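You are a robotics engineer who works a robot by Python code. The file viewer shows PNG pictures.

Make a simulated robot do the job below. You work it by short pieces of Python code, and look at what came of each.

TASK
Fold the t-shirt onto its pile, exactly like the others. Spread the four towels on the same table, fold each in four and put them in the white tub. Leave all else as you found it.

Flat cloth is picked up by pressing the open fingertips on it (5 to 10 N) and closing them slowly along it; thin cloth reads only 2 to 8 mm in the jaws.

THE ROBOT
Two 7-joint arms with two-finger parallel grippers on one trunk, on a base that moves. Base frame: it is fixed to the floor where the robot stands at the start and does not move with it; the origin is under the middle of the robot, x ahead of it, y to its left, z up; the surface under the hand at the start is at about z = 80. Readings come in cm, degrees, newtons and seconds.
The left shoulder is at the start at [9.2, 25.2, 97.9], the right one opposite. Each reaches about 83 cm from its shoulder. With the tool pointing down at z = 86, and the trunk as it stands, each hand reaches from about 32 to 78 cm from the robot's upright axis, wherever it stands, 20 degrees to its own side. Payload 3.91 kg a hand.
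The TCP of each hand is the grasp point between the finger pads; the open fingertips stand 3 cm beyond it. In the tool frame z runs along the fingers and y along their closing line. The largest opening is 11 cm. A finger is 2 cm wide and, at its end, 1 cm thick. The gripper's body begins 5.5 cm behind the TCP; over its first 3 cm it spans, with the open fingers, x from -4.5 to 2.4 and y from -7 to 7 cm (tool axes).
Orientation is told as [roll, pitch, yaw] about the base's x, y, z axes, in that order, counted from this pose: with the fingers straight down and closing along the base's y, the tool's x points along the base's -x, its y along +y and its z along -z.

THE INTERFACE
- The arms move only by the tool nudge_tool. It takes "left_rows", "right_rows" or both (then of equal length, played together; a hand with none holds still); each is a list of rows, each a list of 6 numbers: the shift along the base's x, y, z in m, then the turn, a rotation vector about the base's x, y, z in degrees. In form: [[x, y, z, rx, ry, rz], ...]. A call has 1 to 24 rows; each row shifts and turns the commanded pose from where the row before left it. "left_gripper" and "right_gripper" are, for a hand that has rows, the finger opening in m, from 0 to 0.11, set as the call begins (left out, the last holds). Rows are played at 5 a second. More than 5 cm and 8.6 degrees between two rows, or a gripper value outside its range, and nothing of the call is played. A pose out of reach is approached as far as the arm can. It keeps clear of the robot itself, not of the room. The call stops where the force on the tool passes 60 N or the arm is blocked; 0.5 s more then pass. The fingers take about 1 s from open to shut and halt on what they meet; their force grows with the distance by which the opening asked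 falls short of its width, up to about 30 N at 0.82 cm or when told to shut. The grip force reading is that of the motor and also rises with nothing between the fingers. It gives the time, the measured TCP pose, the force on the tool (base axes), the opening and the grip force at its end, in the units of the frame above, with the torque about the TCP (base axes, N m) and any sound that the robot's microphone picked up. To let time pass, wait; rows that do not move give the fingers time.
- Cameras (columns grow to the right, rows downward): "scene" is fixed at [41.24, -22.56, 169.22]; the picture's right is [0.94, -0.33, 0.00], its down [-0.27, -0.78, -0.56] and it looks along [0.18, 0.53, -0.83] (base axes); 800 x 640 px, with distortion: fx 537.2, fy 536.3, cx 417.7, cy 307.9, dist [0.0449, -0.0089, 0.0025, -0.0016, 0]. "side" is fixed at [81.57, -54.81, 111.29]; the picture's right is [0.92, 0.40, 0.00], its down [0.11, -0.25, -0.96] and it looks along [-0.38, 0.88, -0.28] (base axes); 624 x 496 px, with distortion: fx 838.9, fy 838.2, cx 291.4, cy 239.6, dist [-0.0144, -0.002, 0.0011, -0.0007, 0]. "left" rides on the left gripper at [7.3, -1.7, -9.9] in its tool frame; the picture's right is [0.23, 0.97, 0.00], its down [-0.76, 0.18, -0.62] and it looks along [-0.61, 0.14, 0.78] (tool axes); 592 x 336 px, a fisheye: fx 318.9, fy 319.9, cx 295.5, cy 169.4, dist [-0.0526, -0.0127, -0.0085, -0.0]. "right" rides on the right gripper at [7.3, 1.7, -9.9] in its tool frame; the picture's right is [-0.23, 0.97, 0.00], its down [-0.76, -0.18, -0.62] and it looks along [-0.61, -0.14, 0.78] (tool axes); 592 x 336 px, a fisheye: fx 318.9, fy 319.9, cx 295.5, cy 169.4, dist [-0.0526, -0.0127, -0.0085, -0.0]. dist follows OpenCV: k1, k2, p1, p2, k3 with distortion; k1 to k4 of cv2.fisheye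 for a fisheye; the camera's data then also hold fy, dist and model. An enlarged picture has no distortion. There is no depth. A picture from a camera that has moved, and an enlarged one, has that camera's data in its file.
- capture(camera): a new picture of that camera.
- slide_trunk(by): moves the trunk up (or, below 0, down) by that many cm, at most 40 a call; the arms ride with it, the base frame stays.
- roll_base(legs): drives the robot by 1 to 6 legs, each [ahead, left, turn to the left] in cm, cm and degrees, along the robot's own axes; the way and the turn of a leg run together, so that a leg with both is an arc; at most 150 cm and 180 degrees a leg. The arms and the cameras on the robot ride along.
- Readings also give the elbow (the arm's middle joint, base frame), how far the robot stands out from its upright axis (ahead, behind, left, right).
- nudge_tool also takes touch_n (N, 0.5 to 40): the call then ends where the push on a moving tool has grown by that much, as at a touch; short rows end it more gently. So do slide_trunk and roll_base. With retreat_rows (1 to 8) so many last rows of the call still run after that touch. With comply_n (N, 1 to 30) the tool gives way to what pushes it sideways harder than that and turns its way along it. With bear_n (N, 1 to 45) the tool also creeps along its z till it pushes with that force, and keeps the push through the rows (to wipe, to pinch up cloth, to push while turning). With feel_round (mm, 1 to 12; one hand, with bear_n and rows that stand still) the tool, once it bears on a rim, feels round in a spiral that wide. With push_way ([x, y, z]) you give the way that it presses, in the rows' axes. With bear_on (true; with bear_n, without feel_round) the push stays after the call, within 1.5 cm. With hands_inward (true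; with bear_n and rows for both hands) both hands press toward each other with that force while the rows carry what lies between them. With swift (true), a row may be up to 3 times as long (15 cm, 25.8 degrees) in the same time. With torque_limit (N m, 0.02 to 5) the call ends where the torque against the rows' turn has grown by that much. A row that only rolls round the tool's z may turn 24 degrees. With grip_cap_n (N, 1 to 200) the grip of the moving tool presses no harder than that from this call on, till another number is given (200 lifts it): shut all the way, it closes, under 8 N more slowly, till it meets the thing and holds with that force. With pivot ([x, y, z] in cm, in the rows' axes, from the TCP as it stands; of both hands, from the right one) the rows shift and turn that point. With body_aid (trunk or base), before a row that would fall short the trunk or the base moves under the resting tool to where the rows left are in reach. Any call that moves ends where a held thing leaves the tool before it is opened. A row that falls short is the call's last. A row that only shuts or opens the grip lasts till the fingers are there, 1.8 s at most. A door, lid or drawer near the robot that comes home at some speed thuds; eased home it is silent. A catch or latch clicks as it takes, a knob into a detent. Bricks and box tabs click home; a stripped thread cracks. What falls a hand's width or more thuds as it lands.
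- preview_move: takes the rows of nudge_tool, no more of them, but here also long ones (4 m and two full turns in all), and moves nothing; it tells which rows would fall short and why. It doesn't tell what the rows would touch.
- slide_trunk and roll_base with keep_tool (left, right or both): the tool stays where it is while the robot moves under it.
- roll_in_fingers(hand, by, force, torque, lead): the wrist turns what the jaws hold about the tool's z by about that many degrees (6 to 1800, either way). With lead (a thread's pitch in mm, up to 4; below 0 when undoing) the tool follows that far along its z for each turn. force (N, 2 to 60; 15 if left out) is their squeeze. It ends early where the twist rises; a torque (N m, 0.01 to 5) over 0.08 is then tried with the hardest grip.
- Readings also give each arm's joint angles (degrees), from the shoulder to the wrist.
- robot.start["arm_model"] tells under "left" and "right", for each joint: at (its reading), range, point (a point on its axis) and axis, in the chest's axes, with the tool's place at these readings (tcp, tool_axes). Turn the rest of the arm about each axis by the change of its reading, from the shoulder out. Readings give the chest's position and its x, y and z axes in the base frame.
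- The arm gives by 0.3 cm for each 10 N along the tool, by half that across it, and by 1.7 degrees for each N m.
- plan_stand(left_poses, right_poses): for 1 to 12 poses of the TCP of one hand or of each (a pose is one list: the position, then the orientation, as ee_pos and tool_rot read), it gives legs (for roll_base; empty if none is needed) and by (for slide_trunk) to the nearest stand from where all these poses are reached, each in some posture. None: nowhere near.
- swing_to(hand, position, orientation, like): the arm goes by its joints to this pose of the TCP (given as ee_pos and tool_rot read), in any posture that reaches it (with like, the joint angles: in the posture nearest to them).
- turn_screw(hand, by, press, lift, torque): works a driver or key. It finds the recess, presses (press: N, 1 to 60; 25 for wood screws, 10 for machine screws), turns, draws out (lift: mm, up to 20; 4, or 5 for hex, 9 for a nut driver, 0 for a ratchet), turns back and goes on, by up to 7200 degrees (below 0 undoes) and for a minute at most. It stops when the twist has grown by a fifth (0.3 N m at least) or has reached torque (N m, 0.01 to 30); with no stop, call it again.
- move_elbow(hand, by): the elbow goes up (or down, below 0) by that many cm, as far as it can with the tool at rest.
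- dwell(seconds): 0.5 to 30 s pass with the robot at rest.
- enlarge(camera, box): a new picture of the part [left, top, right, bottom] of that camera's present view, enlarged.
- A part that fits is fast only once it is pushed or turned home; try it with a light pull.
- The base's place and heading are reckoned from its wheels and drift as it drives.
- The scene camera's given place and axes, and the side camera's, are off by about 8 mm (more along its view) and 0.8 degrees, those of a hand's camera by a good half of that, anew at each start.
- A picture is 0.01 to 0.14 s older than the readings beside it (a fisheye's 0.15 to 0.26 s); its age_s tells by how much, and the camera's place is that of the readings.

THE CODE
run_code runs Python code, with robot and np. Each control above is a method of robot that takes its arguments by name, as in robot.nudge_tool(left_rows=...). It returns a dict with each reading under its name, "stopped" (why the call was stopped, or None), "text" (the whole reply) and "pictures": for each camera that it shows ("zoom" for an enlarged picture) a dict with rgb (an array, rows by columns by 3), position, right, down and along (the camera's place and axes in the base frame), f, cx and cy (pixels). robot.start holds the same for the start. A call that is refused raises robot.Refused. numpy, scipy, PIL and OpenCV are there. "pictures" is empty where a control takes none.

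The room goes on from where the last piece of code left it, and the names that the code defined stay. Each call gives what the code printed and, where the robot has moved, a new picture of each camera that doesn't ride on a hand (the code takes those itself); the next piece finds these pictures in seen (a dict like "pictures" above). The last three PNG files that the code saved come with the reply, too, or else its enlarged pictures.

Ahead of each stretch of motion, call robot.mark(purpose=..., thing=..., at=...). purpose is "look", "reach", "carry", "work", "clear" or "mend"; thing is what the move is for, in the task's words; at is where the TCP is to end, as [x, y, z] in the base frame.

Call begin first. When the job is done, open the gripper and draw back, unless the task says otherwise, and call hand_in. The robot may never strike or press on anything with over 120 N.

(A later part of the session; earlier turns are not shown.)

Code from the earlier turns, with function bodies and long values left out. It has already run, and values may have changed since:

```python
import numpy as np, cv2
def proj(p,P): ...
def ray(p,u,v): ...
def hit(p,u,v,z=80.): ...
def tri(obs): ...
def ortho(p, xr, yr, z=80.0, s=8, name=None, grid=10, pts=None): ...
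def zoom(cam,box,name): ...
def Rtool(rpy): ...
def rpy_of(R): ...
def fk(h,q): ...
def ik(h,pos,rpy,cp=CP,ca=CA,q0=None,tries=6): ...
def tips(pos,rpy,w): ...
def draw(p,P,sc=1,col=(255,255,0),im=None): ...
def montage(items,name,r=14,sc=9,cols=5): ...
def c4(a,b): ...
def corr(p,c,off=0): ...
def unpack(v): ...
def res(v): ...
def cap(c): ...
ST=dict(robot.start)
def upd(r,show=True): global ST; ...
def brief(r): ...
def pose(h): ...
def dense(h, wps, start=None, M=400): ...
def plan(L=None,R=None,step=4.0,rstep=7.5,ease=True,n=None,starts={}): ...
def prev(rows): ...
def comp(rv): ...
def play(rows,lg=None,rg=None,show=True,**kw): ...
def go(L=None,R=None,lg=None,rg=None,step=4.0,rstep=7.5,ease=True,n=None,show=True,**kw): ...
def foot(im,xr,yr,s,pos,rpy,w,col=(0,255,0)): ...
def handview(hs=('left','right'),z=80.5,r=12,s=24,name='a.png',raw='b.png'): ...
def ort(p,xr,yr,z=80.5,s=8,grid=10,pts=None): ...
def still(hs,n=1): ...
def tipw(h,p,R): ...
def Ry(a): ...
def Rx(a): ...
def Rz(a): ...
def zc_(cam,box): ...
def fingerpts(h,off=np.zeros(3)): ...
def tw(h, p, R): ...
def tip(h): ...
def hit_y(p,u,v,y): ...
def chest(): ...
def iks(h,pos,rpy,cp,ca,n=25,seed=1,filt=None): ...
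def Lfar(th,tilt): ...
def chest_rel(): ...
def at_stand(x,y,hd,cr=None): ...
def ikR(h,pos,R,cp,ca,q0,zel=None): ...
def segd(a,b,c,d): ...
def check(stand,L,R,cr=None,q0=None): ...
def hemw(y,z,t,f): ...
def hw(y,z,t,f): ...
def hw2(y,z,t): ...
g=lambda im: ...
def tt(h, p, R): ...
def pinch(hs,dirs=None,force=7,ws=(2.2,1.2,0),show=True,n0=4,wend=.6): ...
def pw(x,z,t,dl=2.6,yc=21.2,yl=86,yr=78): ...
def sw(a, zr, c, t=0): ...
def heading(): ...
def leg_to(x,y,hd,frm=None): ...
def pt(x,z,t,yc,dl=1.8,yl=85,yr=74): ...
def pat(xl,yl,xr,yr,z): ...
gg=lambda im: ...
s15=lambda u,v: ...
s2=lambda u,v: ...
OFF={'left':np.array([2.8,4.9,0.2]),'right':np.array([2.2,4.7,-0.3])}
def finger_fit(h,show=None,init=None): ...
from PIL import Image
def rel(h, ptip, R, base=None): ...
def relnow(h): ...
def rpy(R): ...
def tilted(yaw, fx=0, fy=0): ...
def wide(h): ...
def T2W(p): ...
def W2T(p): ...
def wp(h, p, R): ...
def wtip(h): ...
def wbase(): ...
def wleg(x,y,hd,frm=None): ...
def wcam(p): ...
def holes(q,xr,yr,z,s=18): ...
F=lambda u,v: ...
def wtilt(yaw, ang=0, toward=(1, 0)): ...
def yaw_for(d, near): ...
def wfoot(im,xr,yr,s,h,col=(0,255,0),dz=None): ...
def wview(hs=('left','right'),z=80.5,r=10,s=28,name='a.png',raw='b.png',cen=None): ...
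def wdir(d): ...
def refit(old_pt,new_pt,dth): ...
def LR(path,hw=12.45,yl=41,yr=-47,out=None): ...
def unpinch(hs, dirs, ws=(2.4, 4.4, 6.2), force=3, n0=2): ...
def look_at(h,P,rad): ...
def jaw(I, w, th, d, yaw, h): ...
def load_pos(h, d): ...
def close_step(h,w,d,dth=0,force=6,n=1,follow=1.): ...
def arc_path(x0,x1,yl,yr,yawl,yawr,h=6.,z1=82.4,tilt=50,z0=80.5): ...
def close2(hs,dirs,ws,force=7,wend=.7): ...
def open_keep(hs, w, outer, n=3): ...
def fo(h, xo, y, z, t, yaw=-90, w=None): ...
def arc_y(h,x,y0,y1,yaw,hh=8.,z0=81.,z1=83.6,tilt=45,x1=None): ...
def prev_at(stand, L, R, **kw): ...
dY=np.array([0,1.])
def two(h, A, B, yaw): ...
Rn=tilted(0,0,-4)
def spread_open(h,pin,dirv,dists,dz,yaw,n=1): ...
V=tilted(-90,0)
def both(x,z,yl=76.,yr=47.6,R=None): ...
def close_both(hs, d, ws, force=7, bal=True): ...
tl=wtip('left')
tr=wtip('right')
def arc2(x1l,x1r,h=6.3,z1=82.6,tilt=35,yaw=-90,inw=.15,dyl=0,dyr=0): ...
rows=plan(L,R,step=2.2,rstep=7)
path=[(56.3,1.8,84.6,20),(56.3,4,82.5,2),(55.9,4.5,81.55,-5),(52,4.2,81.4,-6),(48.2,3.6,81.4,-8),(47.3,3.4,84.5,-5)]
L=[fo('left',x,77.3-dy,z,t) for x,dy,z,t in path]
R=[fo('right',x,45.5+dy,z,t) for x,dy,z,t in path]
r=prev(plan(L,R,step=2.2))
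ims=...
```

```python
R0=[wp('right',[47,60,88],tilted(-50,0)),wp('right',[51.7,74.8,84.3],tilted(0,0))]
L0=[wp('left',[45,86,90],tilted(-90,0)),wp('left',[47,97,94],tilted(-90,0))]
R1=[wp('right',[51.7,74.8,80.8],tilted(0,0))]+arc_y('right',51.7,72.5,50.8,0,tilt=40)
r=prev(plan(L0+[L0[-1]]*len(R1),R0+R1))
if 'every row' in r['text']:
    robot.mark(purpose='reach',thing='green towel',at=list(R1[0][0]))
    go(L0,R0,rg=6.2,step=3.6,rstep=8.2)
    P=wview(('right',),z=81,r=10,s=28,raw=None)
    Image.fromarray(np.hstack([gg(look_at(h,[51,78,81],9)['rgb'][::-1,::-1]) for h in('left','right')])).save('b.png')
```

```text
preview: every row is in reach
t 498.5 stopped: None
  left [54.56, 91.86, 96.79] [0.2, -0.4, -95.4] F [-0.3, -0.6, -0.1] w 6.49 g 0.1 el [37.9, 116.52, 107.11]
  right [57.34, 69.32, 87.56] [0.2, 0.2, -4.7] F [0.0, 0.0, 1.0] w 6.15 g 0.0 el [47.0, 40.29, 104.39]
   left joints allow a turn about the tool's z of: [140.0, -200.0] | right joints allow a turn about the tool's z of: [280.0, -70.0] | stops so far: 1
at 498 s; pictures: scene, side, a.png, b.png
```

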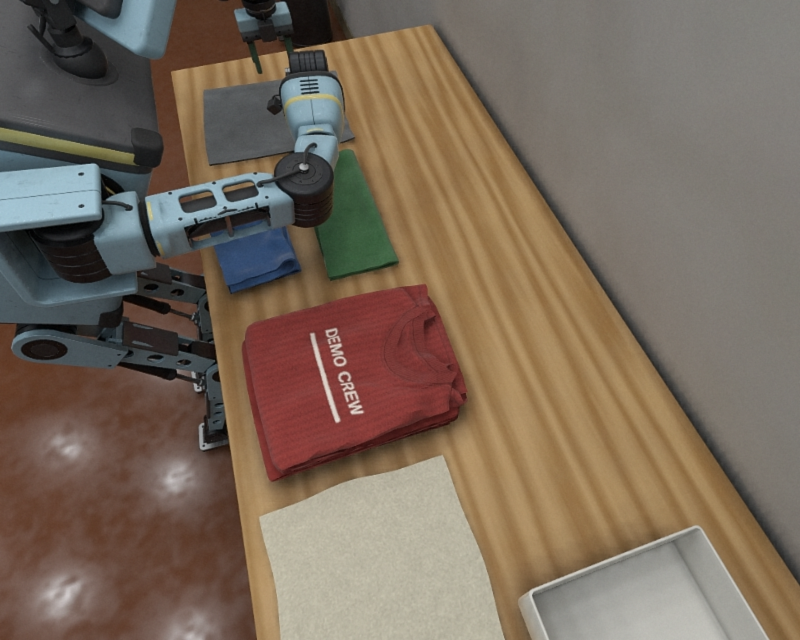

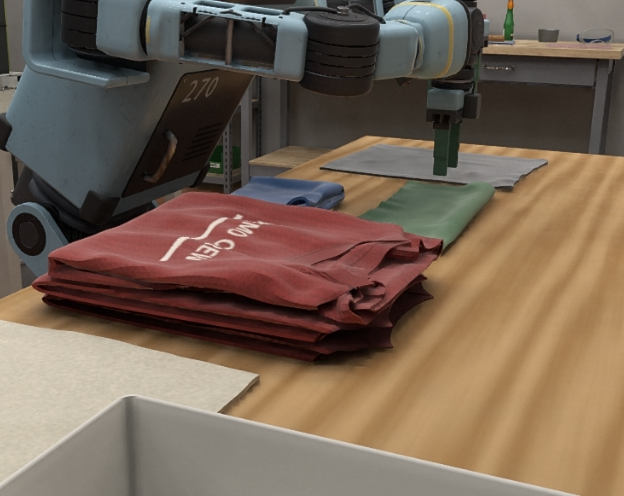

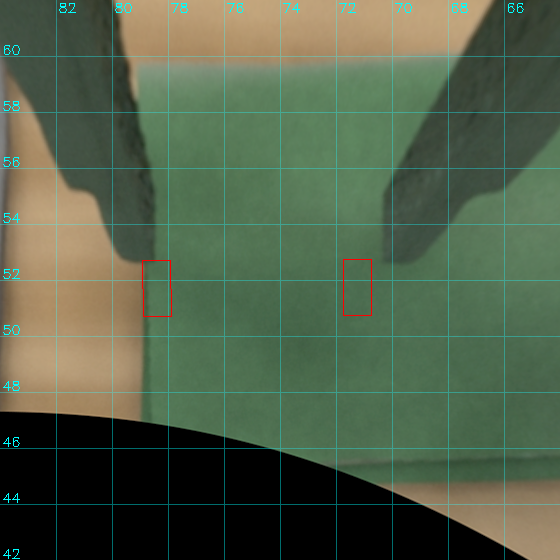

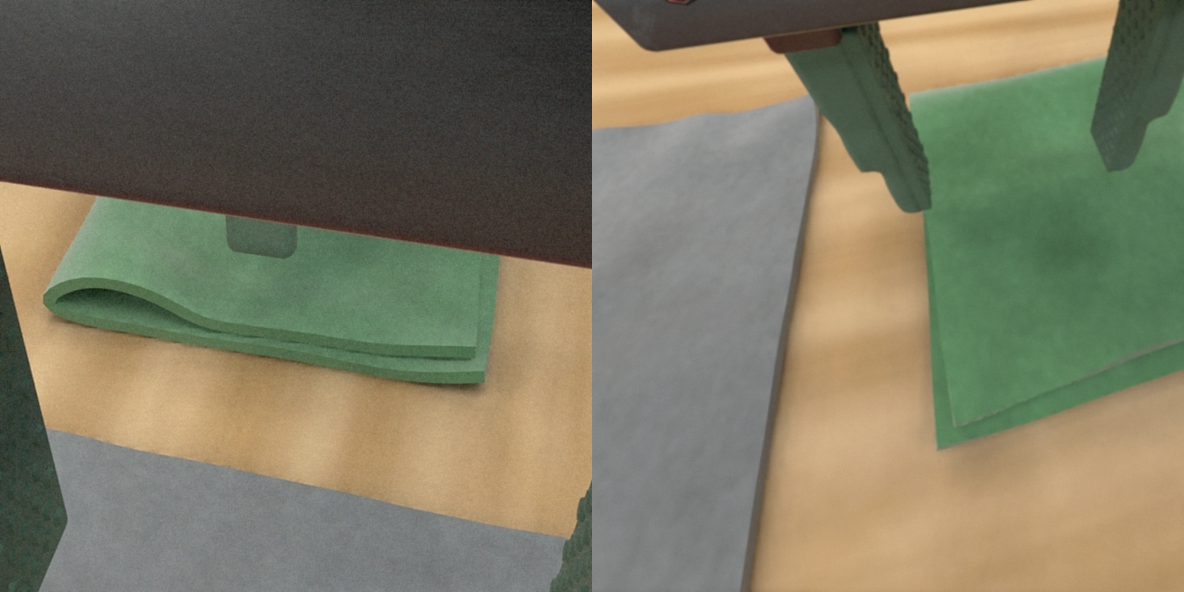

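```python
t=wtip('right')
go(None,[wp('right',[t[0]+.1,t[1]-.2,80.8],tilted(0,0,-.6))],step=2,show=False)
robot.mark(purpose='work',thing='green towel',at=list(wp('right',[51.8,50.3,83.7],tilted(0,0,40))[0]))
play(still(['right'],2),bear_n=8,show=False); print(load_pos('right',dY))
close_both(['right'],(0,1),(4.8,3.5,2.3,0),force=8)
t=wtip('right'); R1=arc_y('right',t[0],t[1],50.3,0,hh=8.3,z0=80.7,z1=83.7,tilt=40)
r=go(None,R1[:1],step=1.6,show=False); print(ST['right_grip_width'],ST['right_gripper_force'])
Image.fromarray(np.hstack([gg(look_at(h,[51,73,83],9)['rgb'][::-1,::-1]) for h in('left','right')])).save('b.png')
q=zc_('side',[360,130,520,240]); Image.fromarray(g(q['rgb'])).save('c.png')
```

```text
0.3041111200697519
4.8 [('r', [51.8, 74.1, 80.7], 4.81, 5.4, -1.4, 0.2)] 501.3
3.5 [('r', [51.8, 73.4, 80.7], 3.45, 7.3, -0.2, 1.2)] 502.1
2.3 [('r', [51.8, 72.9, 80.7], 2.3, 7.1, -0.5, 2.6)] 502.9
0 [('r', [51.8, 72.0, 80.7], 0.99, 7.7, -0.8, 28.3)] 504.0
0.95 27.0
at 505 s; pictures: scene, side, b.png, c.png
```

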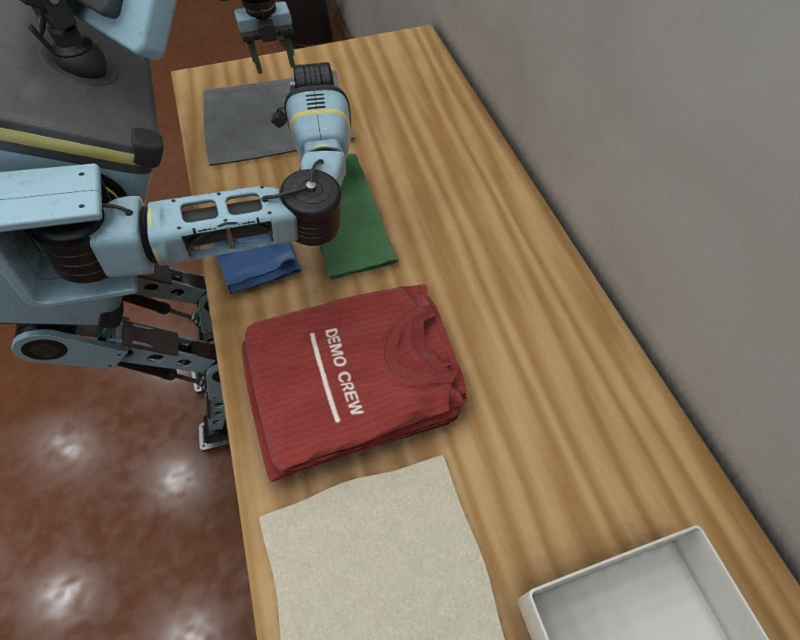

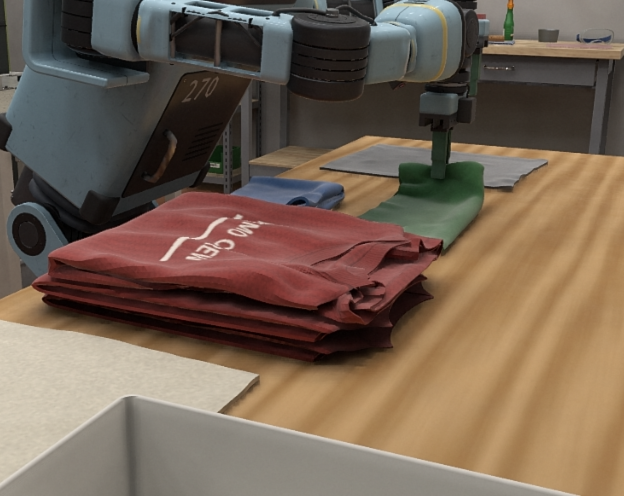

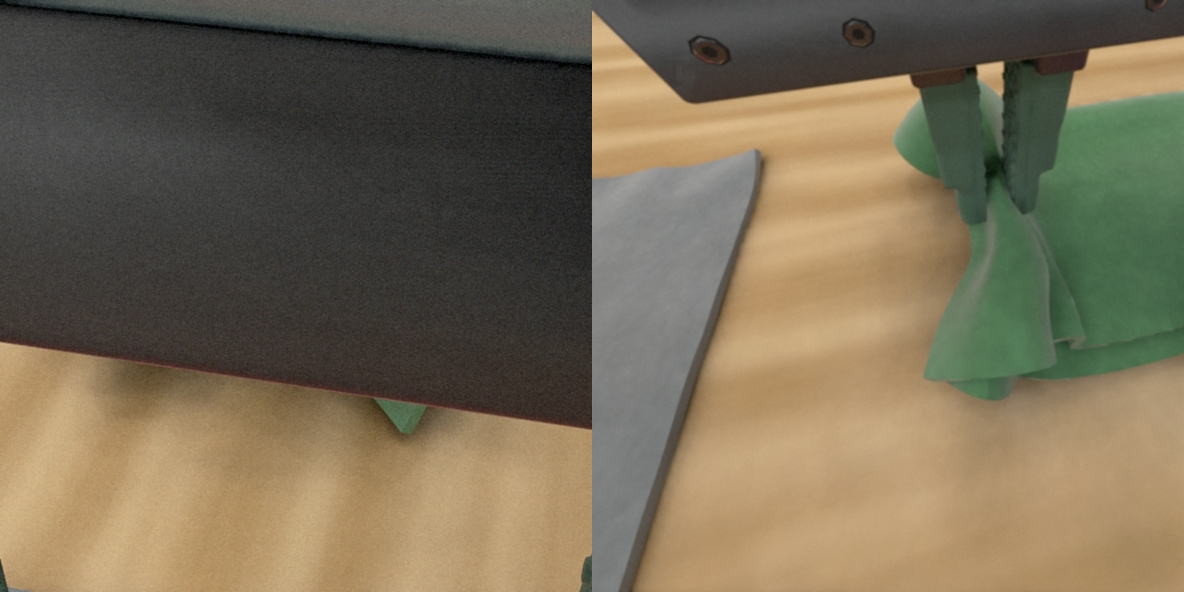

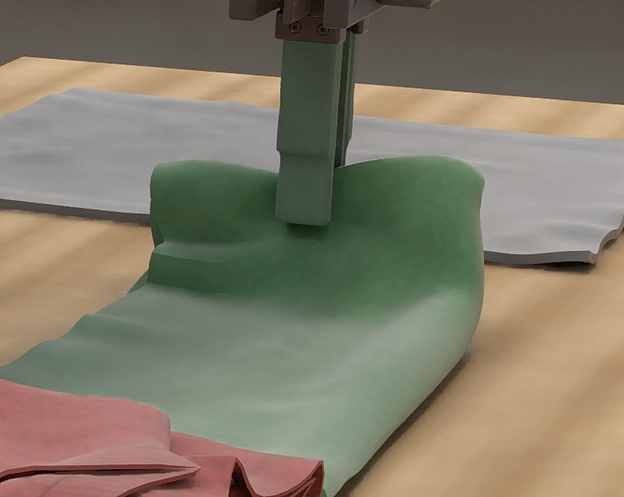

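```python
r=go(None,R1[1:],step=2.2,rstep=7); print(wtip('right'))
im0=gg(look_at('right',[51,52,82],11)['rgb'][::-1,::-1]); o0=g(ort(wcam(wide('right')),(38,68),(36,72),82,14,grid=2))
s0=g(ort(cap('scene'),(38,68),(36,72),81.5,14,grid=2))
Image.fromarray(np.hstack([s0,o0])).save('a.png')
Image.fromarray(im0).save('b.png')
```

```text
t 508.4 stopped: None
  left [54.55, 91.86, 96.8] [0.2, -0.4, -95.4] F [-0.3, -0.5, 0.5] w 6.49 g 0.0 el [37.9, 116.52, 107.11]
  right [55.1, 42.98, 86.24] [40.1, 0.0, -4.9] F [0.7, 1.0, 1.1] w 0.95 g 28.1 el [29.91, 11.71, 98.0]
   right joints allow a turn about the tool's z of: [310.0, -30.0] | stops so far: 1
[51.81 50.32 83.65]
at 508 s; pictures: scene, side, a.png, b.png
```

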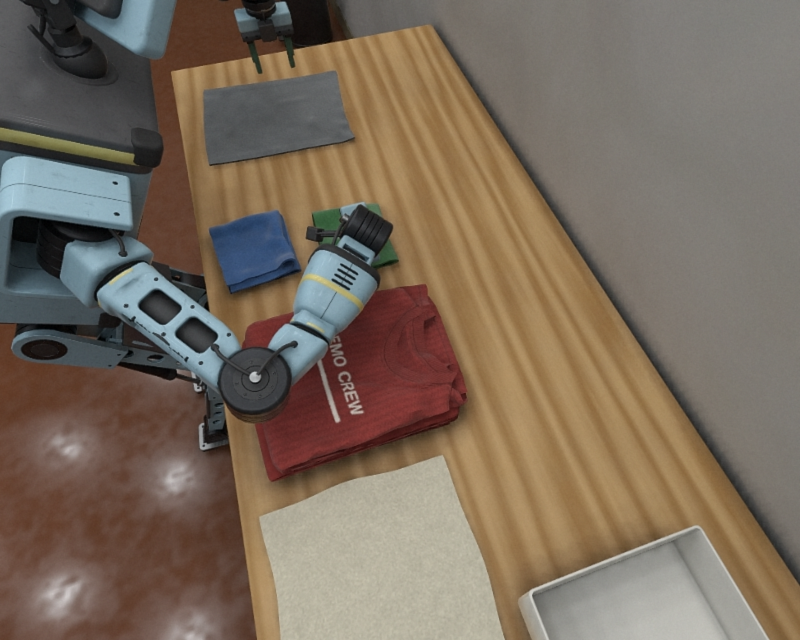

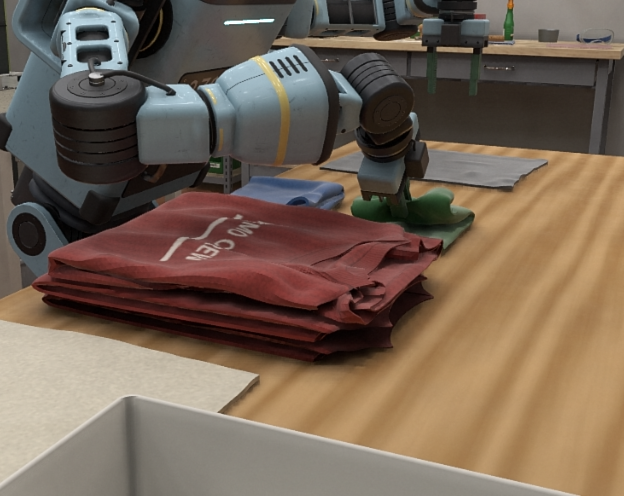

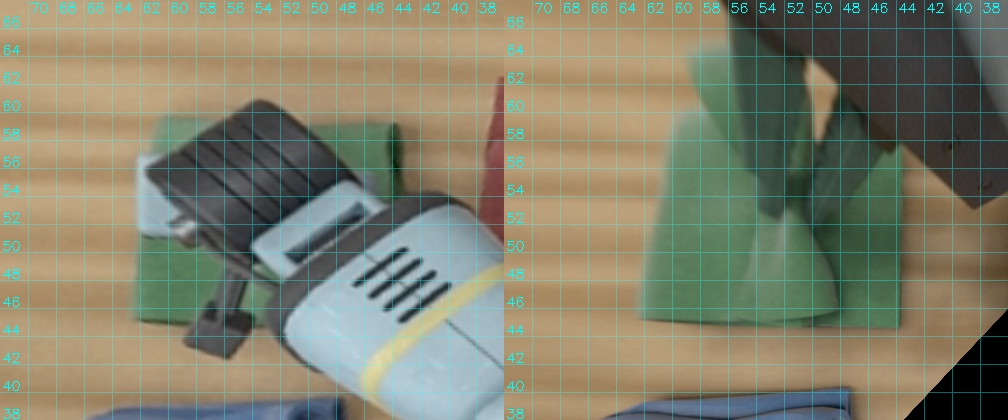

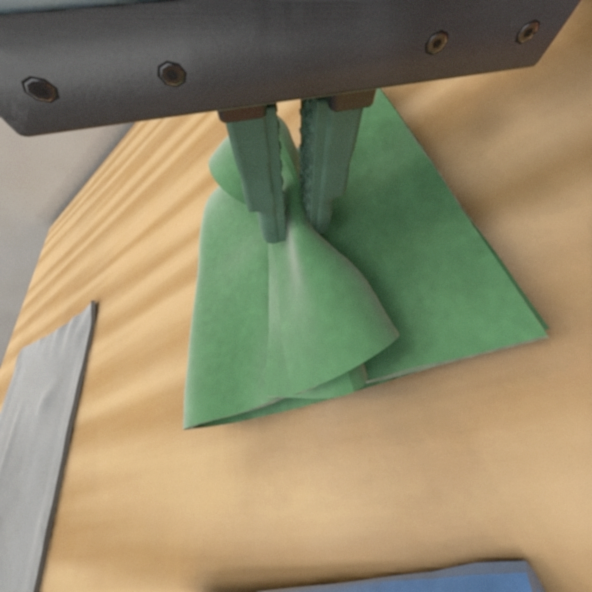

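```python
open_keep(['right'],3.6,(0,.77,.64),n=2)
t=wtip('right')
go(None,[wp('right',t+[0,-.6,2.6],tilted(0,0,33)),wp('right',[51.8,54.5,88.3],tilted(0,0,15)),wp('right',[51.8,57.8,87],tilted(0,0,-2))],step=2.4,rstep=8.2,show=False)
o0=g(ort(wcam(wide('right')),(38,68),(36,72),82.5,14,grid=2)); s0=g(ort(cap('scene'),(38,68),(36,72),82.5,14,grid=2))
Image.fromarray(np.hstack([s0,o0])).save('a.png')
Image.fromarray(np.hstack([gg(look_at(h,[51,54,83],9)['rgb'][::-1,::-1]) for h in('left','right')])).save('b.png')
q=zc_('side',[340,160,490,260]); Image.fromarray(g(q['rgb'])).save('c.png')
```

```text
at 511 s; pictures: scene, side, a.png, b.png, c.png
```

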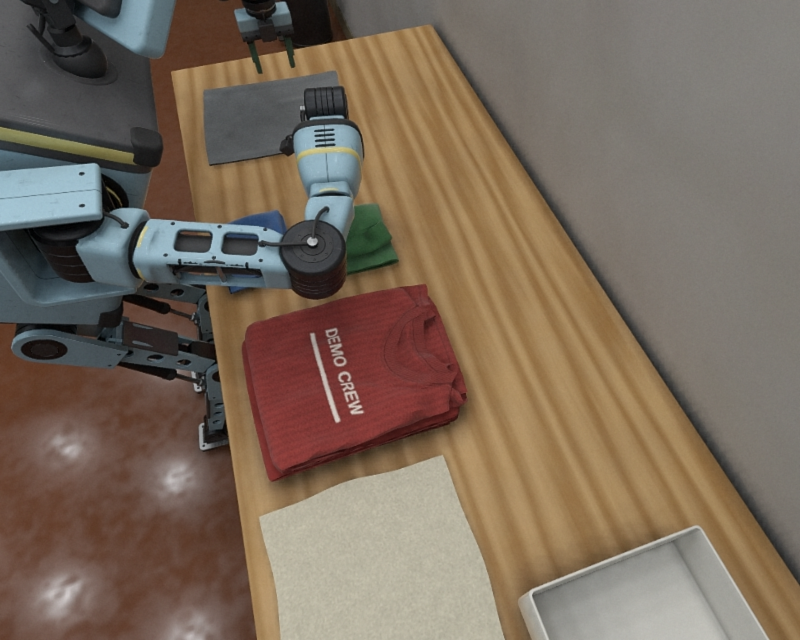

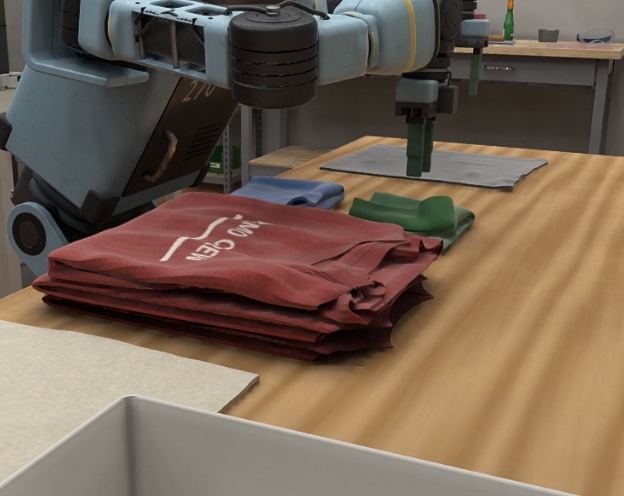

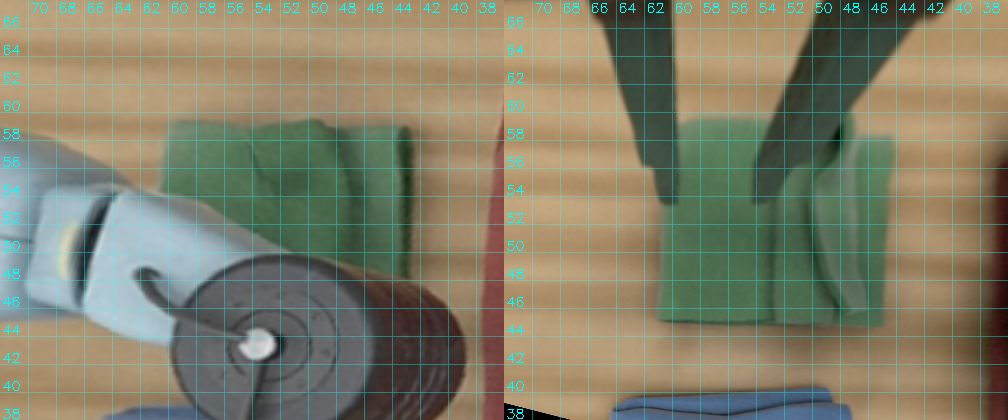

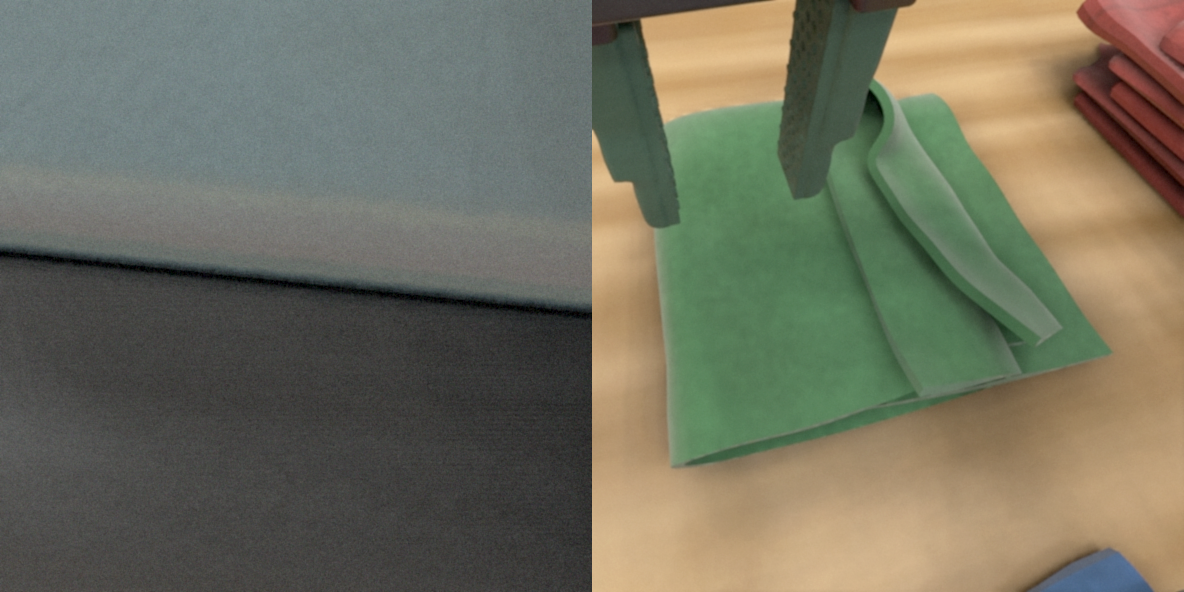

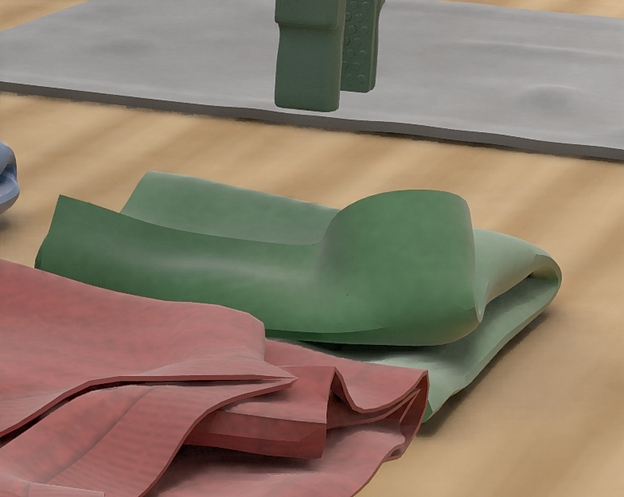

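```python
go(None,[wp('right',[52,56,84.5],Rn),wp('right',[52,55.9,81.65],Rn)],rg=.5,step=1.6,show=False)
play(still(['right'],1),bear_n=4,show=False); t=wtip('right'); print(t,ST['right_ft_force'])
pin=t+[0,.75,-.1]
spread_open('right',pin,(0,-1),(4,7,9.5),(.4,.6,.7),0)
Image.fromarray(gg(look_at('right',[52,52,82],10)['rgb'][::-1,::-1])).save('b.png')
q=zc_('side',[340,160,490,260]); Image.fromarray(g(q['rgb'])).save('c.png')
```

```text
[51.98 55.93 81.66] [-0.2, 0.3, 2.4]
4 [52.01 54.76 81.72] [0.4, 0.6, 2.8] 0.7
7 [51.92 53.16 81.82] [0.1, 0.6, 2.4] -1.5
9.5 [52.   51.9  81.91] [0.3, 0.5, 1.8] 0.1
at 515 s; pictures: scene, side, b.png, c.png
```

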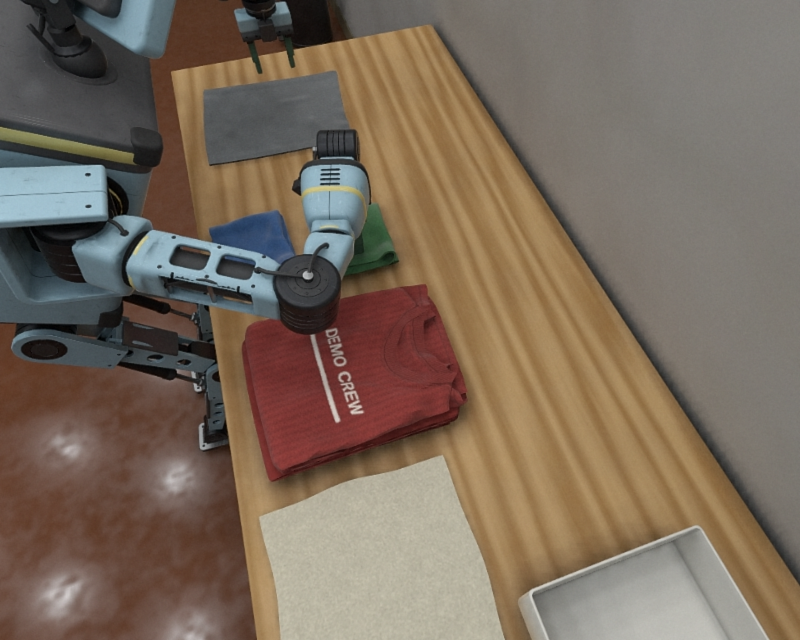

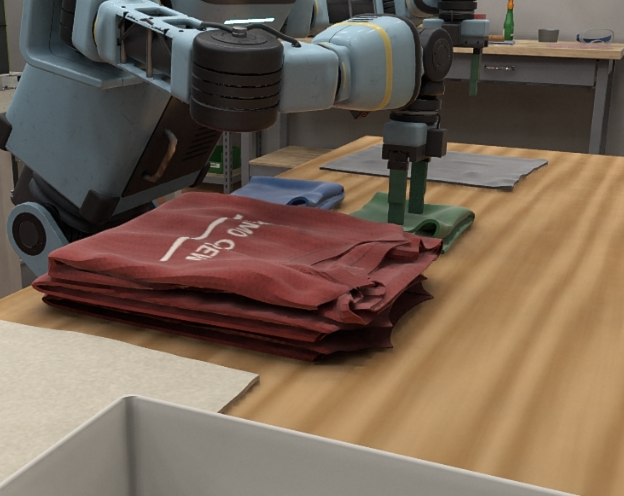

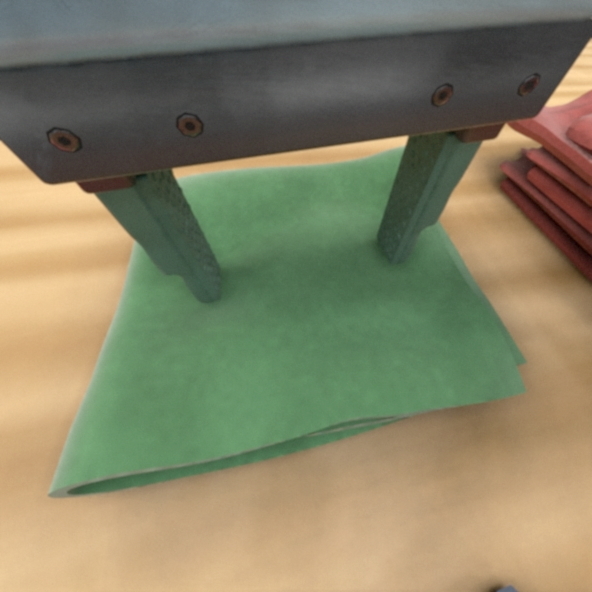

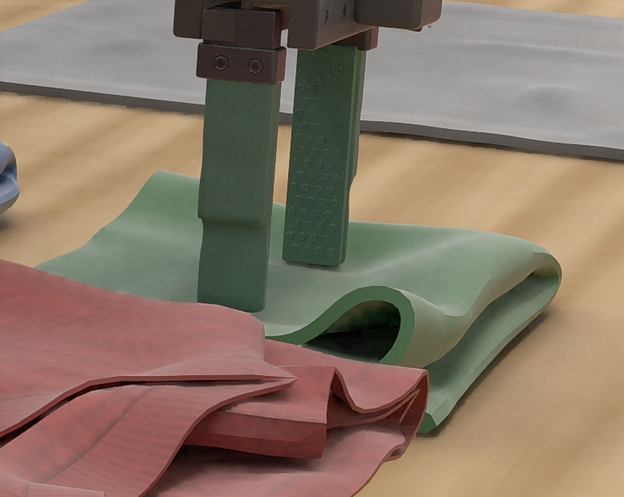

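```python
t=wtip('right')
robot.mark(purpose='reach',thing='beige towel',at=list(wp('right',[50.6,-30.5,80.4],V)[0]))
R=[wp('right',t+[0,0,3.5],tilted(-3,0,-3)),wp('right',[56,49,88.5],tilted(-45,0)),wp('right',[61,46.5,89],V)]
L=[wp('left',[48,96,94],V),wp('left',[55,86,91],V),wp('left',[61,77.5,89],V)]
rows=plan(L,R,step=3.6,rstep=8.3); r=prev(rows)
if 'every row' in r['text']:
    k=3; play({h:v[:k] for h,v in rows.items()},show=False); play({h:v[k:] for h,v in rows.items()},lg=5.3,rg=5.3,show=False)
    upd(robot.slide_trunk(by=5),False)
    r=upd(robot.roll_base(legs=[wleg(-14,-10,0)])); print(wbase(),wtip('left'),wtip('right'))
    ims=[g(ort(cap('scene'),(15,70),(-45,20),80.5,8,grid=10))]
    for h in('left','right'): ims.append(g(ort(wcam(wide(h)),(15,70),(-45,20),80.5,8,grid=10)))
    Image.fromarray(np.hstack(ims)).save('a.png')
    Image.fromarray(gg(zc_('scene',[190,170,420,320])['rgb'])).save('b.png')
```

```text
preview: every row is in reach
t 526.9 stopped: None
  left [42.43, -3.26, 96.85] [-0.2, 0.2, -95.1] F [-0.2, -0.3, 0.6] w 5.29 g 0.0 el [25.19, 19.92, 105.19]
  right [39.56, -34.15, 97.32] [0.1, 0.3, -95.1] F [0.2, 0.1, 0.8] w 5.32 g 0.0 el [16.11, -53.21, 109.69]
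   stops so far: 1
[-14.17 -10.16  -0.58] [43.22  1.23 94.05] [ 43.08 -29.79  94.02]
at 527 s; pictures: scene, side, a.png, b.png
```

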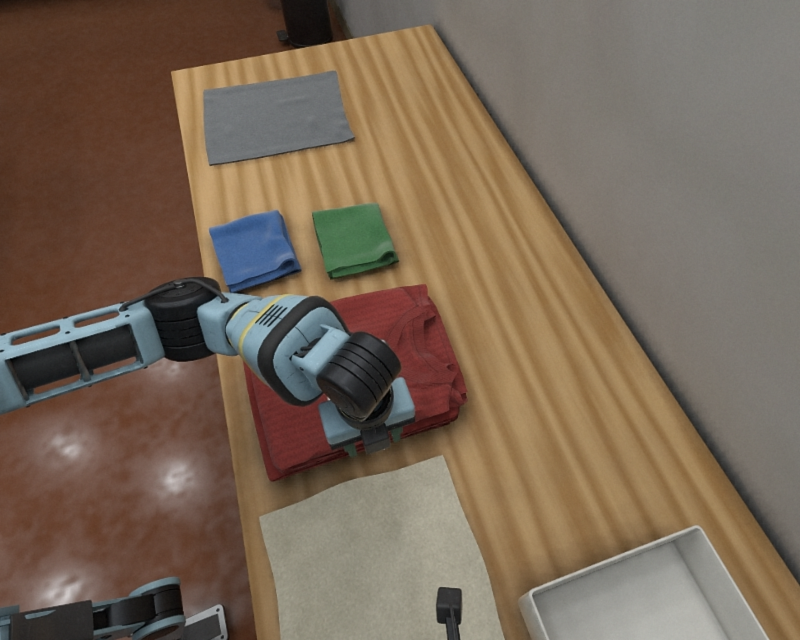

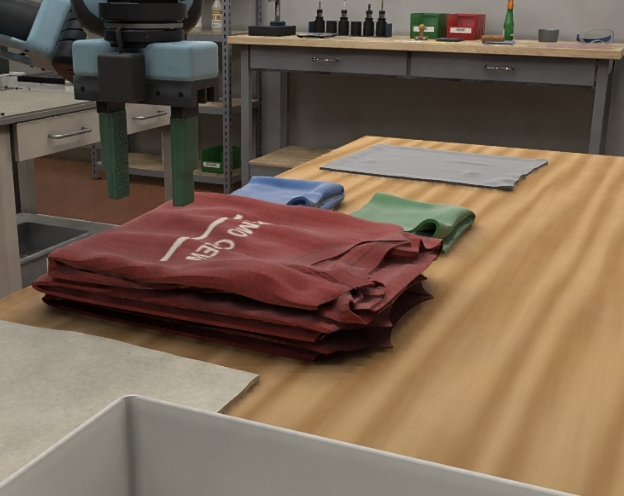

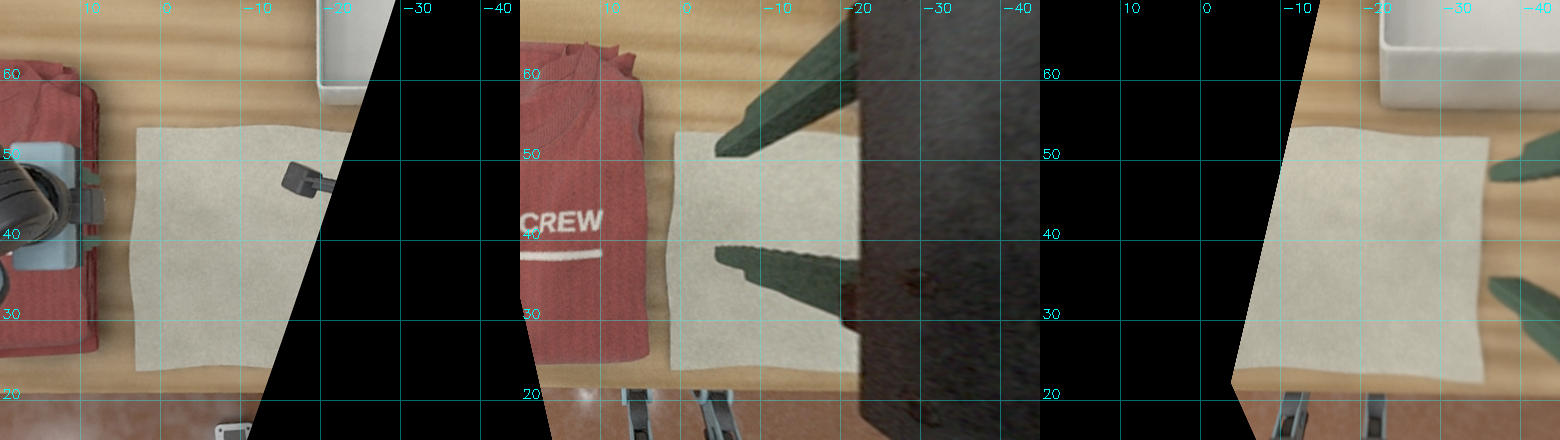

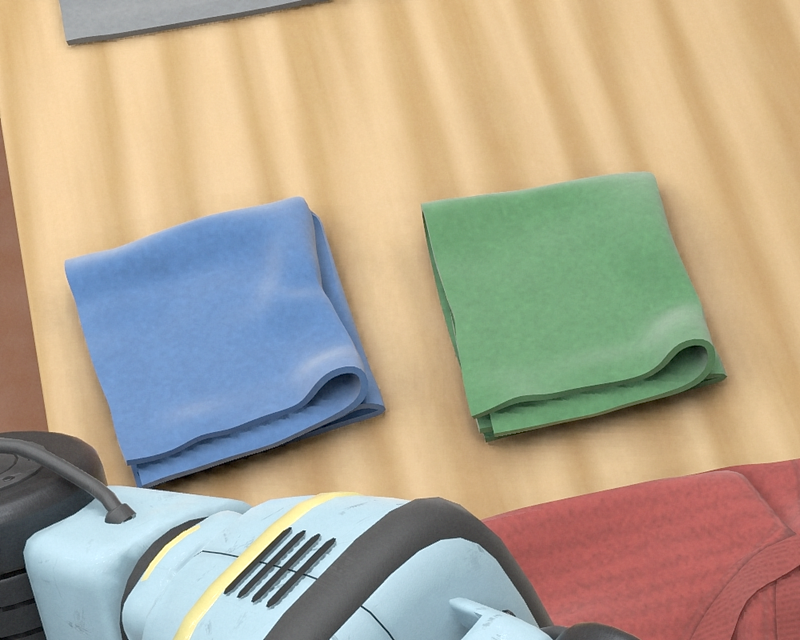

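```python
refit([23.7,1.1],[23.7,3.2],0.4); print(wbase(),wtip('left'),wtip('right'))
pr=wcam(cap('right')); ps=cap('scene'); pd=cap('side')
print('rim corners',hit(ps,519,598,90),hit(ps,697,526,90),tri([(ps,519,598),(pd,128,396)]))
o1=g(ort(wcam(wide('right')),(48,68),(-50,-14),90,18,grid=2)); o2=g(ort(wcam(wide('right')),(48,68),(-50,-14),80.3,18,grid=2))
Image.fromarray(np.hstack([o1,o2])).save('a.png')
im=np.ascontiguousarray(g(pd['rgb'])); p,R_=pose('left')
for hw,col in((6,(255,255,0)),(7,(255,0,0))):
    P=np.array([T2W(p+R_@np.array([x,y,-5.5])) for x,y in((-2.4,-hw),(-2.4,hw),(2.4,hw),(2.4,-hw))])+[0,0,OFF['left'][2]]
    u,v,_=proj(pd,P); cv2.polylines(im,[np.c_[u,v].round().astype(np.int32)],True,col,1)
Image.fromarray(cv2.resize(im[:260,:312],None,fx=3,fy=3,interpolation=cv2.INTER_CUBIC)).save('b.png')
```

```text
[-14.09  -8.32  -0.18] [43.22  3.47 94.05] [ 43.3  -27.55  94.02]
rim corners [ 55.69 -20.35  90.  ] [ 82.52 -20.01  90.  ] (array([ 56.34, -19.89,  89.46]), [0.6965843460663115, 0.6966064581035766])
at 527 s; pictures: a.png, b.png
```

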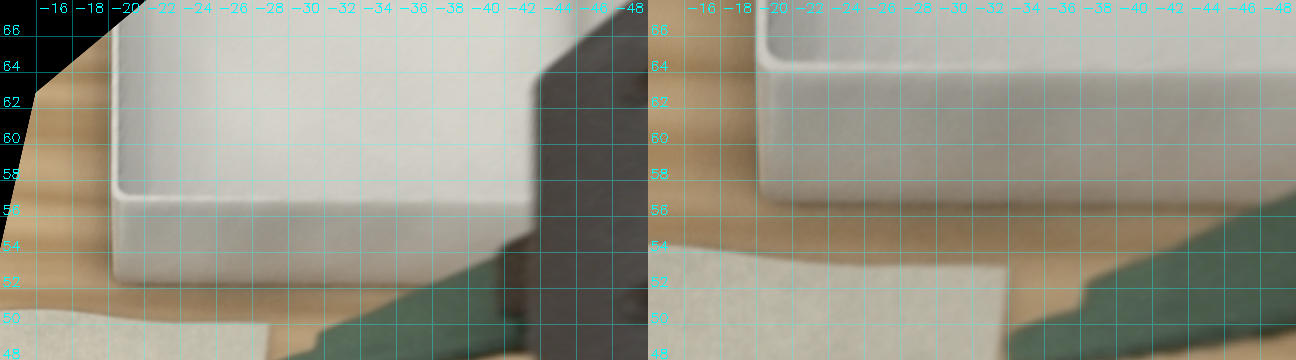

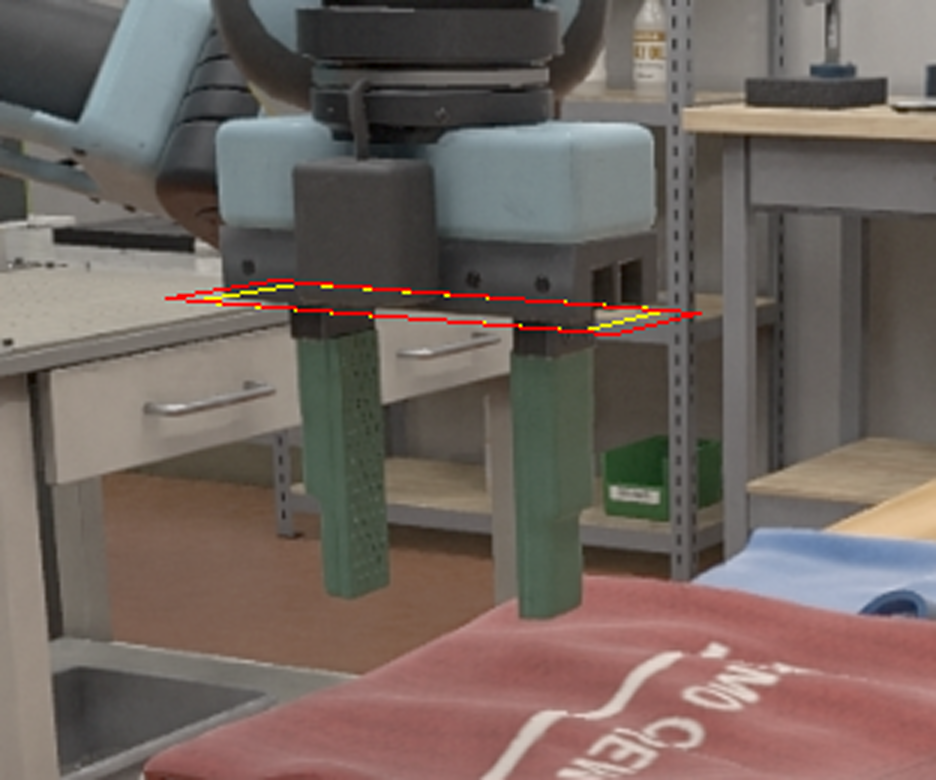

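```python
L0=[wp('left',[48,1.2,88.5],V),wp('left',[50.3,.9,83.5],V)]
R0=[wp('right',[47.5,-31,88.5],V),wp('right',[49.3,-31.8,83.5],V)]
L1,R1=arc_path(48,30,.9,-31.6,-90,-90,h=6.3,z1=82.6,tilt=38)
r=prev(plan(L0+L1,R0+R1))
if 'every row' in r['text']:
    go(L0,R0,step=3)
    P=wview(z=80.5,r=10,s=28)
```

```text
preview: every row is in reach
t 528.6 stopped: None
  left [49.18, -6.58, 86.28] [0.0, 0.1, -95.7] F [0.1, -0.3, 0.2] w 5.29 g 0.1 el [25.51, 13.19, 105.02]
  right [45.13, -38.92, 86.78] [0.0, -0.2, -95.5] F [0.4, 0.4, 0.7] w 5.32 g 0.0 el [16.71, -51.01, 106.0]
   left joints allow a turn about the tool's z of: [120.0, -230.0] | right joints allow a turn about the tool's z of: [250.0, -110.0] | stops so far: 1
at 529 s; pictures: scene, side, a.png, b.png
```

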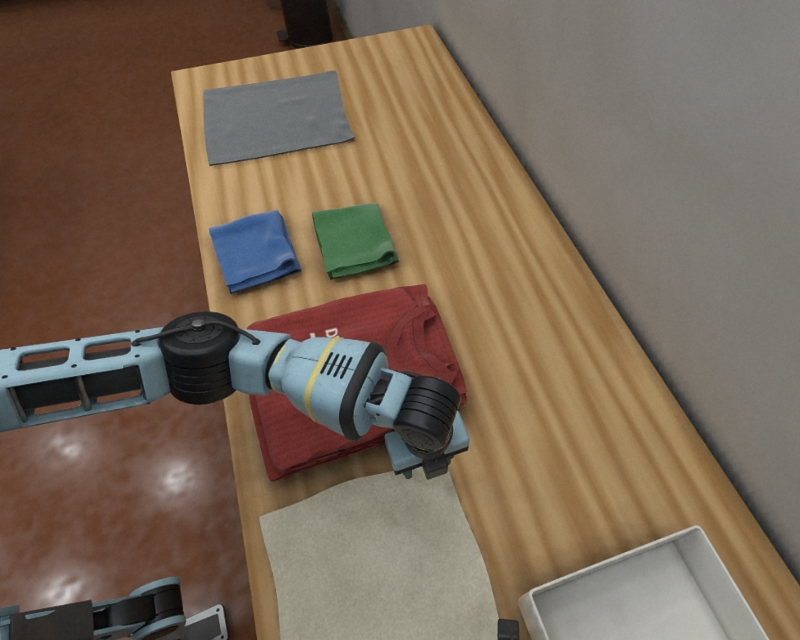

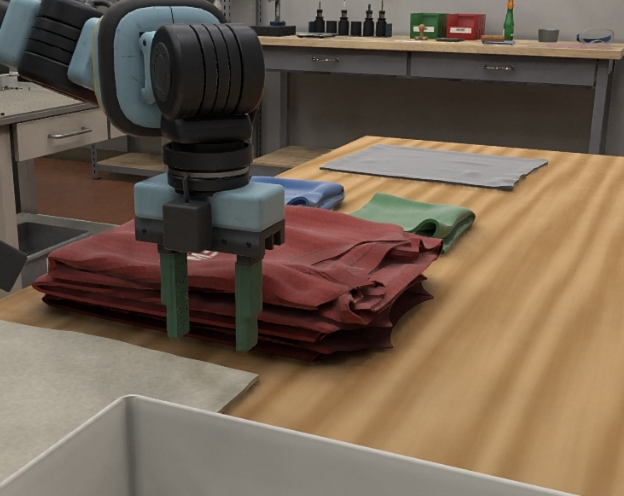

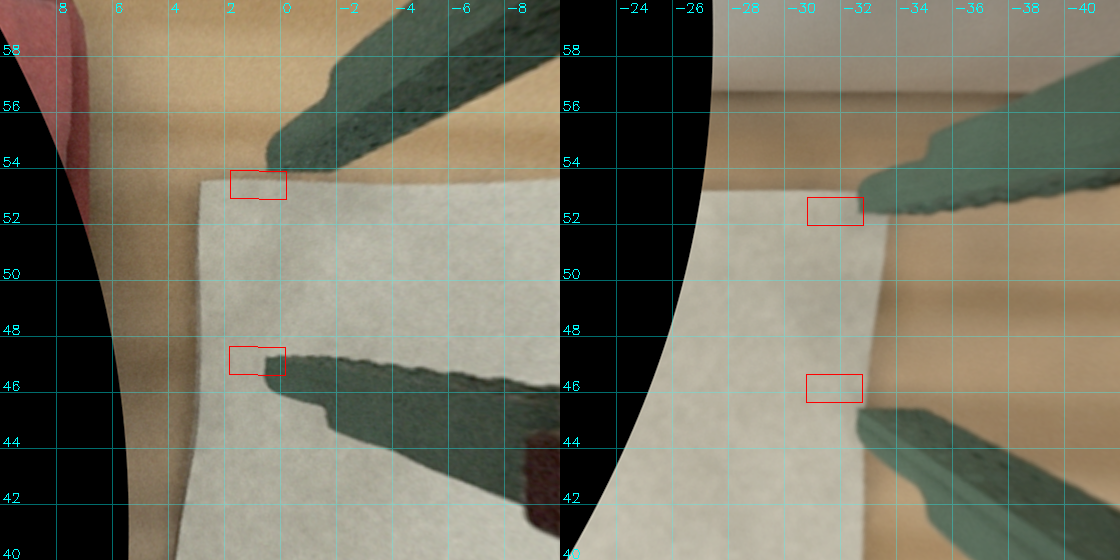

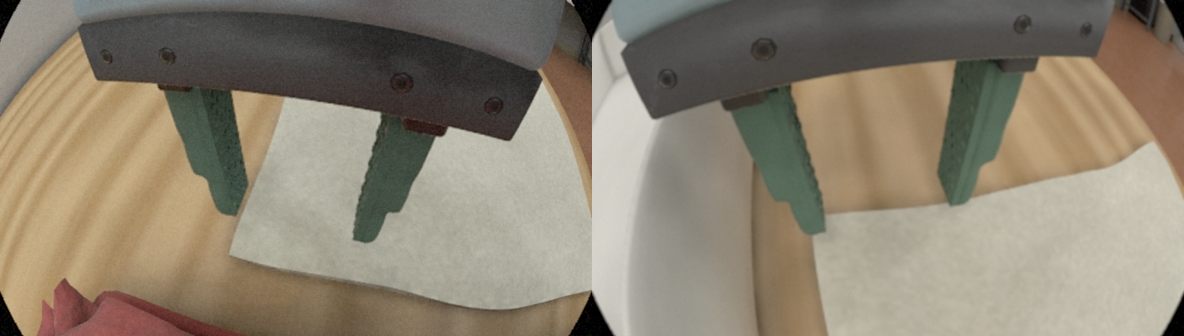

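```python
tl=wtip('left'); tr=wtip('right')
go([wp('left',[tl[0]-.4,tl[1],80.35],tilted(-90,-.9))],[wp('right',[tr[0],tr[1]+.8,80.4],tilted(-90,-.4))],step=2,show=False)
print(ST['left_ft_force'],ST['right_ft_force'])
robot.mark(purpose='work',thing='beige towel',at=list(wp('left',[30,1,82.4],tilted(-90,38))[0]))
play(still(['left','right'],2),bear_n=7,show=False); print([load_pos(h,(1,0)) for h in('left','right')])
close_both(['left','right'],(1,0),(4.0,2.7,1.5,0))
Image.fromarray(np.hstack([gg(look_at(h,wtip(h)+[0,0,1],6)['rgb'][::-1,::-1]) for h in('left','right')])).save('b.png')
if min(ST['left_grip_width'],ST['right_grip_width'])>.3:
    L,R=arc2(30.05,29.1,tilt=38,dyl=.4,dyr=.5)
    rows=plan(L,R,step=2.2,rstep=7); r=prev(rows)
    if 'every row' in r['text']:
        play(rows); print(wtip('left'),wtip('right'))
ims=[g(ort(cap('scene'),(16,50),(-40,10),80.8,10,grid=10))]
for h in('left','right'): ims.append(g(ort(wcam(wide(h)),(16,50),(-40,10),80.8,10,grid=10)))
Image.fromarray(np.hstack(ims)).save('a.png')
```

```text
[0.3, -0.5, 0.7] [-0.1, -0.7, 3.7]
[-0.48099411185702584, 0.07960821728384745]
4.0 [('l', [49.3, 0.8, 80.2], 4.0, 6.9, 0.2, 0.6), ('r', [48.8, -31.0, 80.5], 3.88, 6.2, 0.4, 0.4)] 531.3
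2.7 [('l', [48.7, 0.8, 80.2], 2.62, 6.9, -0.1, 0.3), ('r', [48.1, -31.0, 80.5], 2.6, 6.1, -0.8, 0.7)] 532.1
1.5 [('l', [48.1, 0.8, 80.2], 1.56, 7.2, 0.3, 4.0), ('r', [47.6, -31.0, 80.5], 1.48, 6.1, -0.6, 3.8)] 533.0
0 [('l', [47.8, 0.8, 80.2], 0.75, 7.4, 0.6, 6.5), ('r', [47.2, -31.0, 80.5], 1.05, 6.3, -0.9, 28.6)] 534.0
preview: every row is in reach
t 537.0 stopped: None
  left [27.11, -4.21, 84.51] [37.5, 0.4, -95.3] F [0.1, -0.4, 0.7] w 0.41 g 30.4 el [19.4, 27.19, 96.51]
  right [23.21, -35.36, 85.01] [37.6, 0.0, -95.6] F [0.1, 0.3, -0.1] w 1.04 g 28.2 el [1.71, -63.4, 101.92]
   left joints allow a turn about the tool's z of: [230.0, -220.0] | right joints allow a turn about the tool's z of: [200.0, -200.0] | stops so far: 1
[29.9   1.08 82.33] [ 28.96 -30.32  82.33]
at 537 s; pictures: scene, side, b.png, a.png
```

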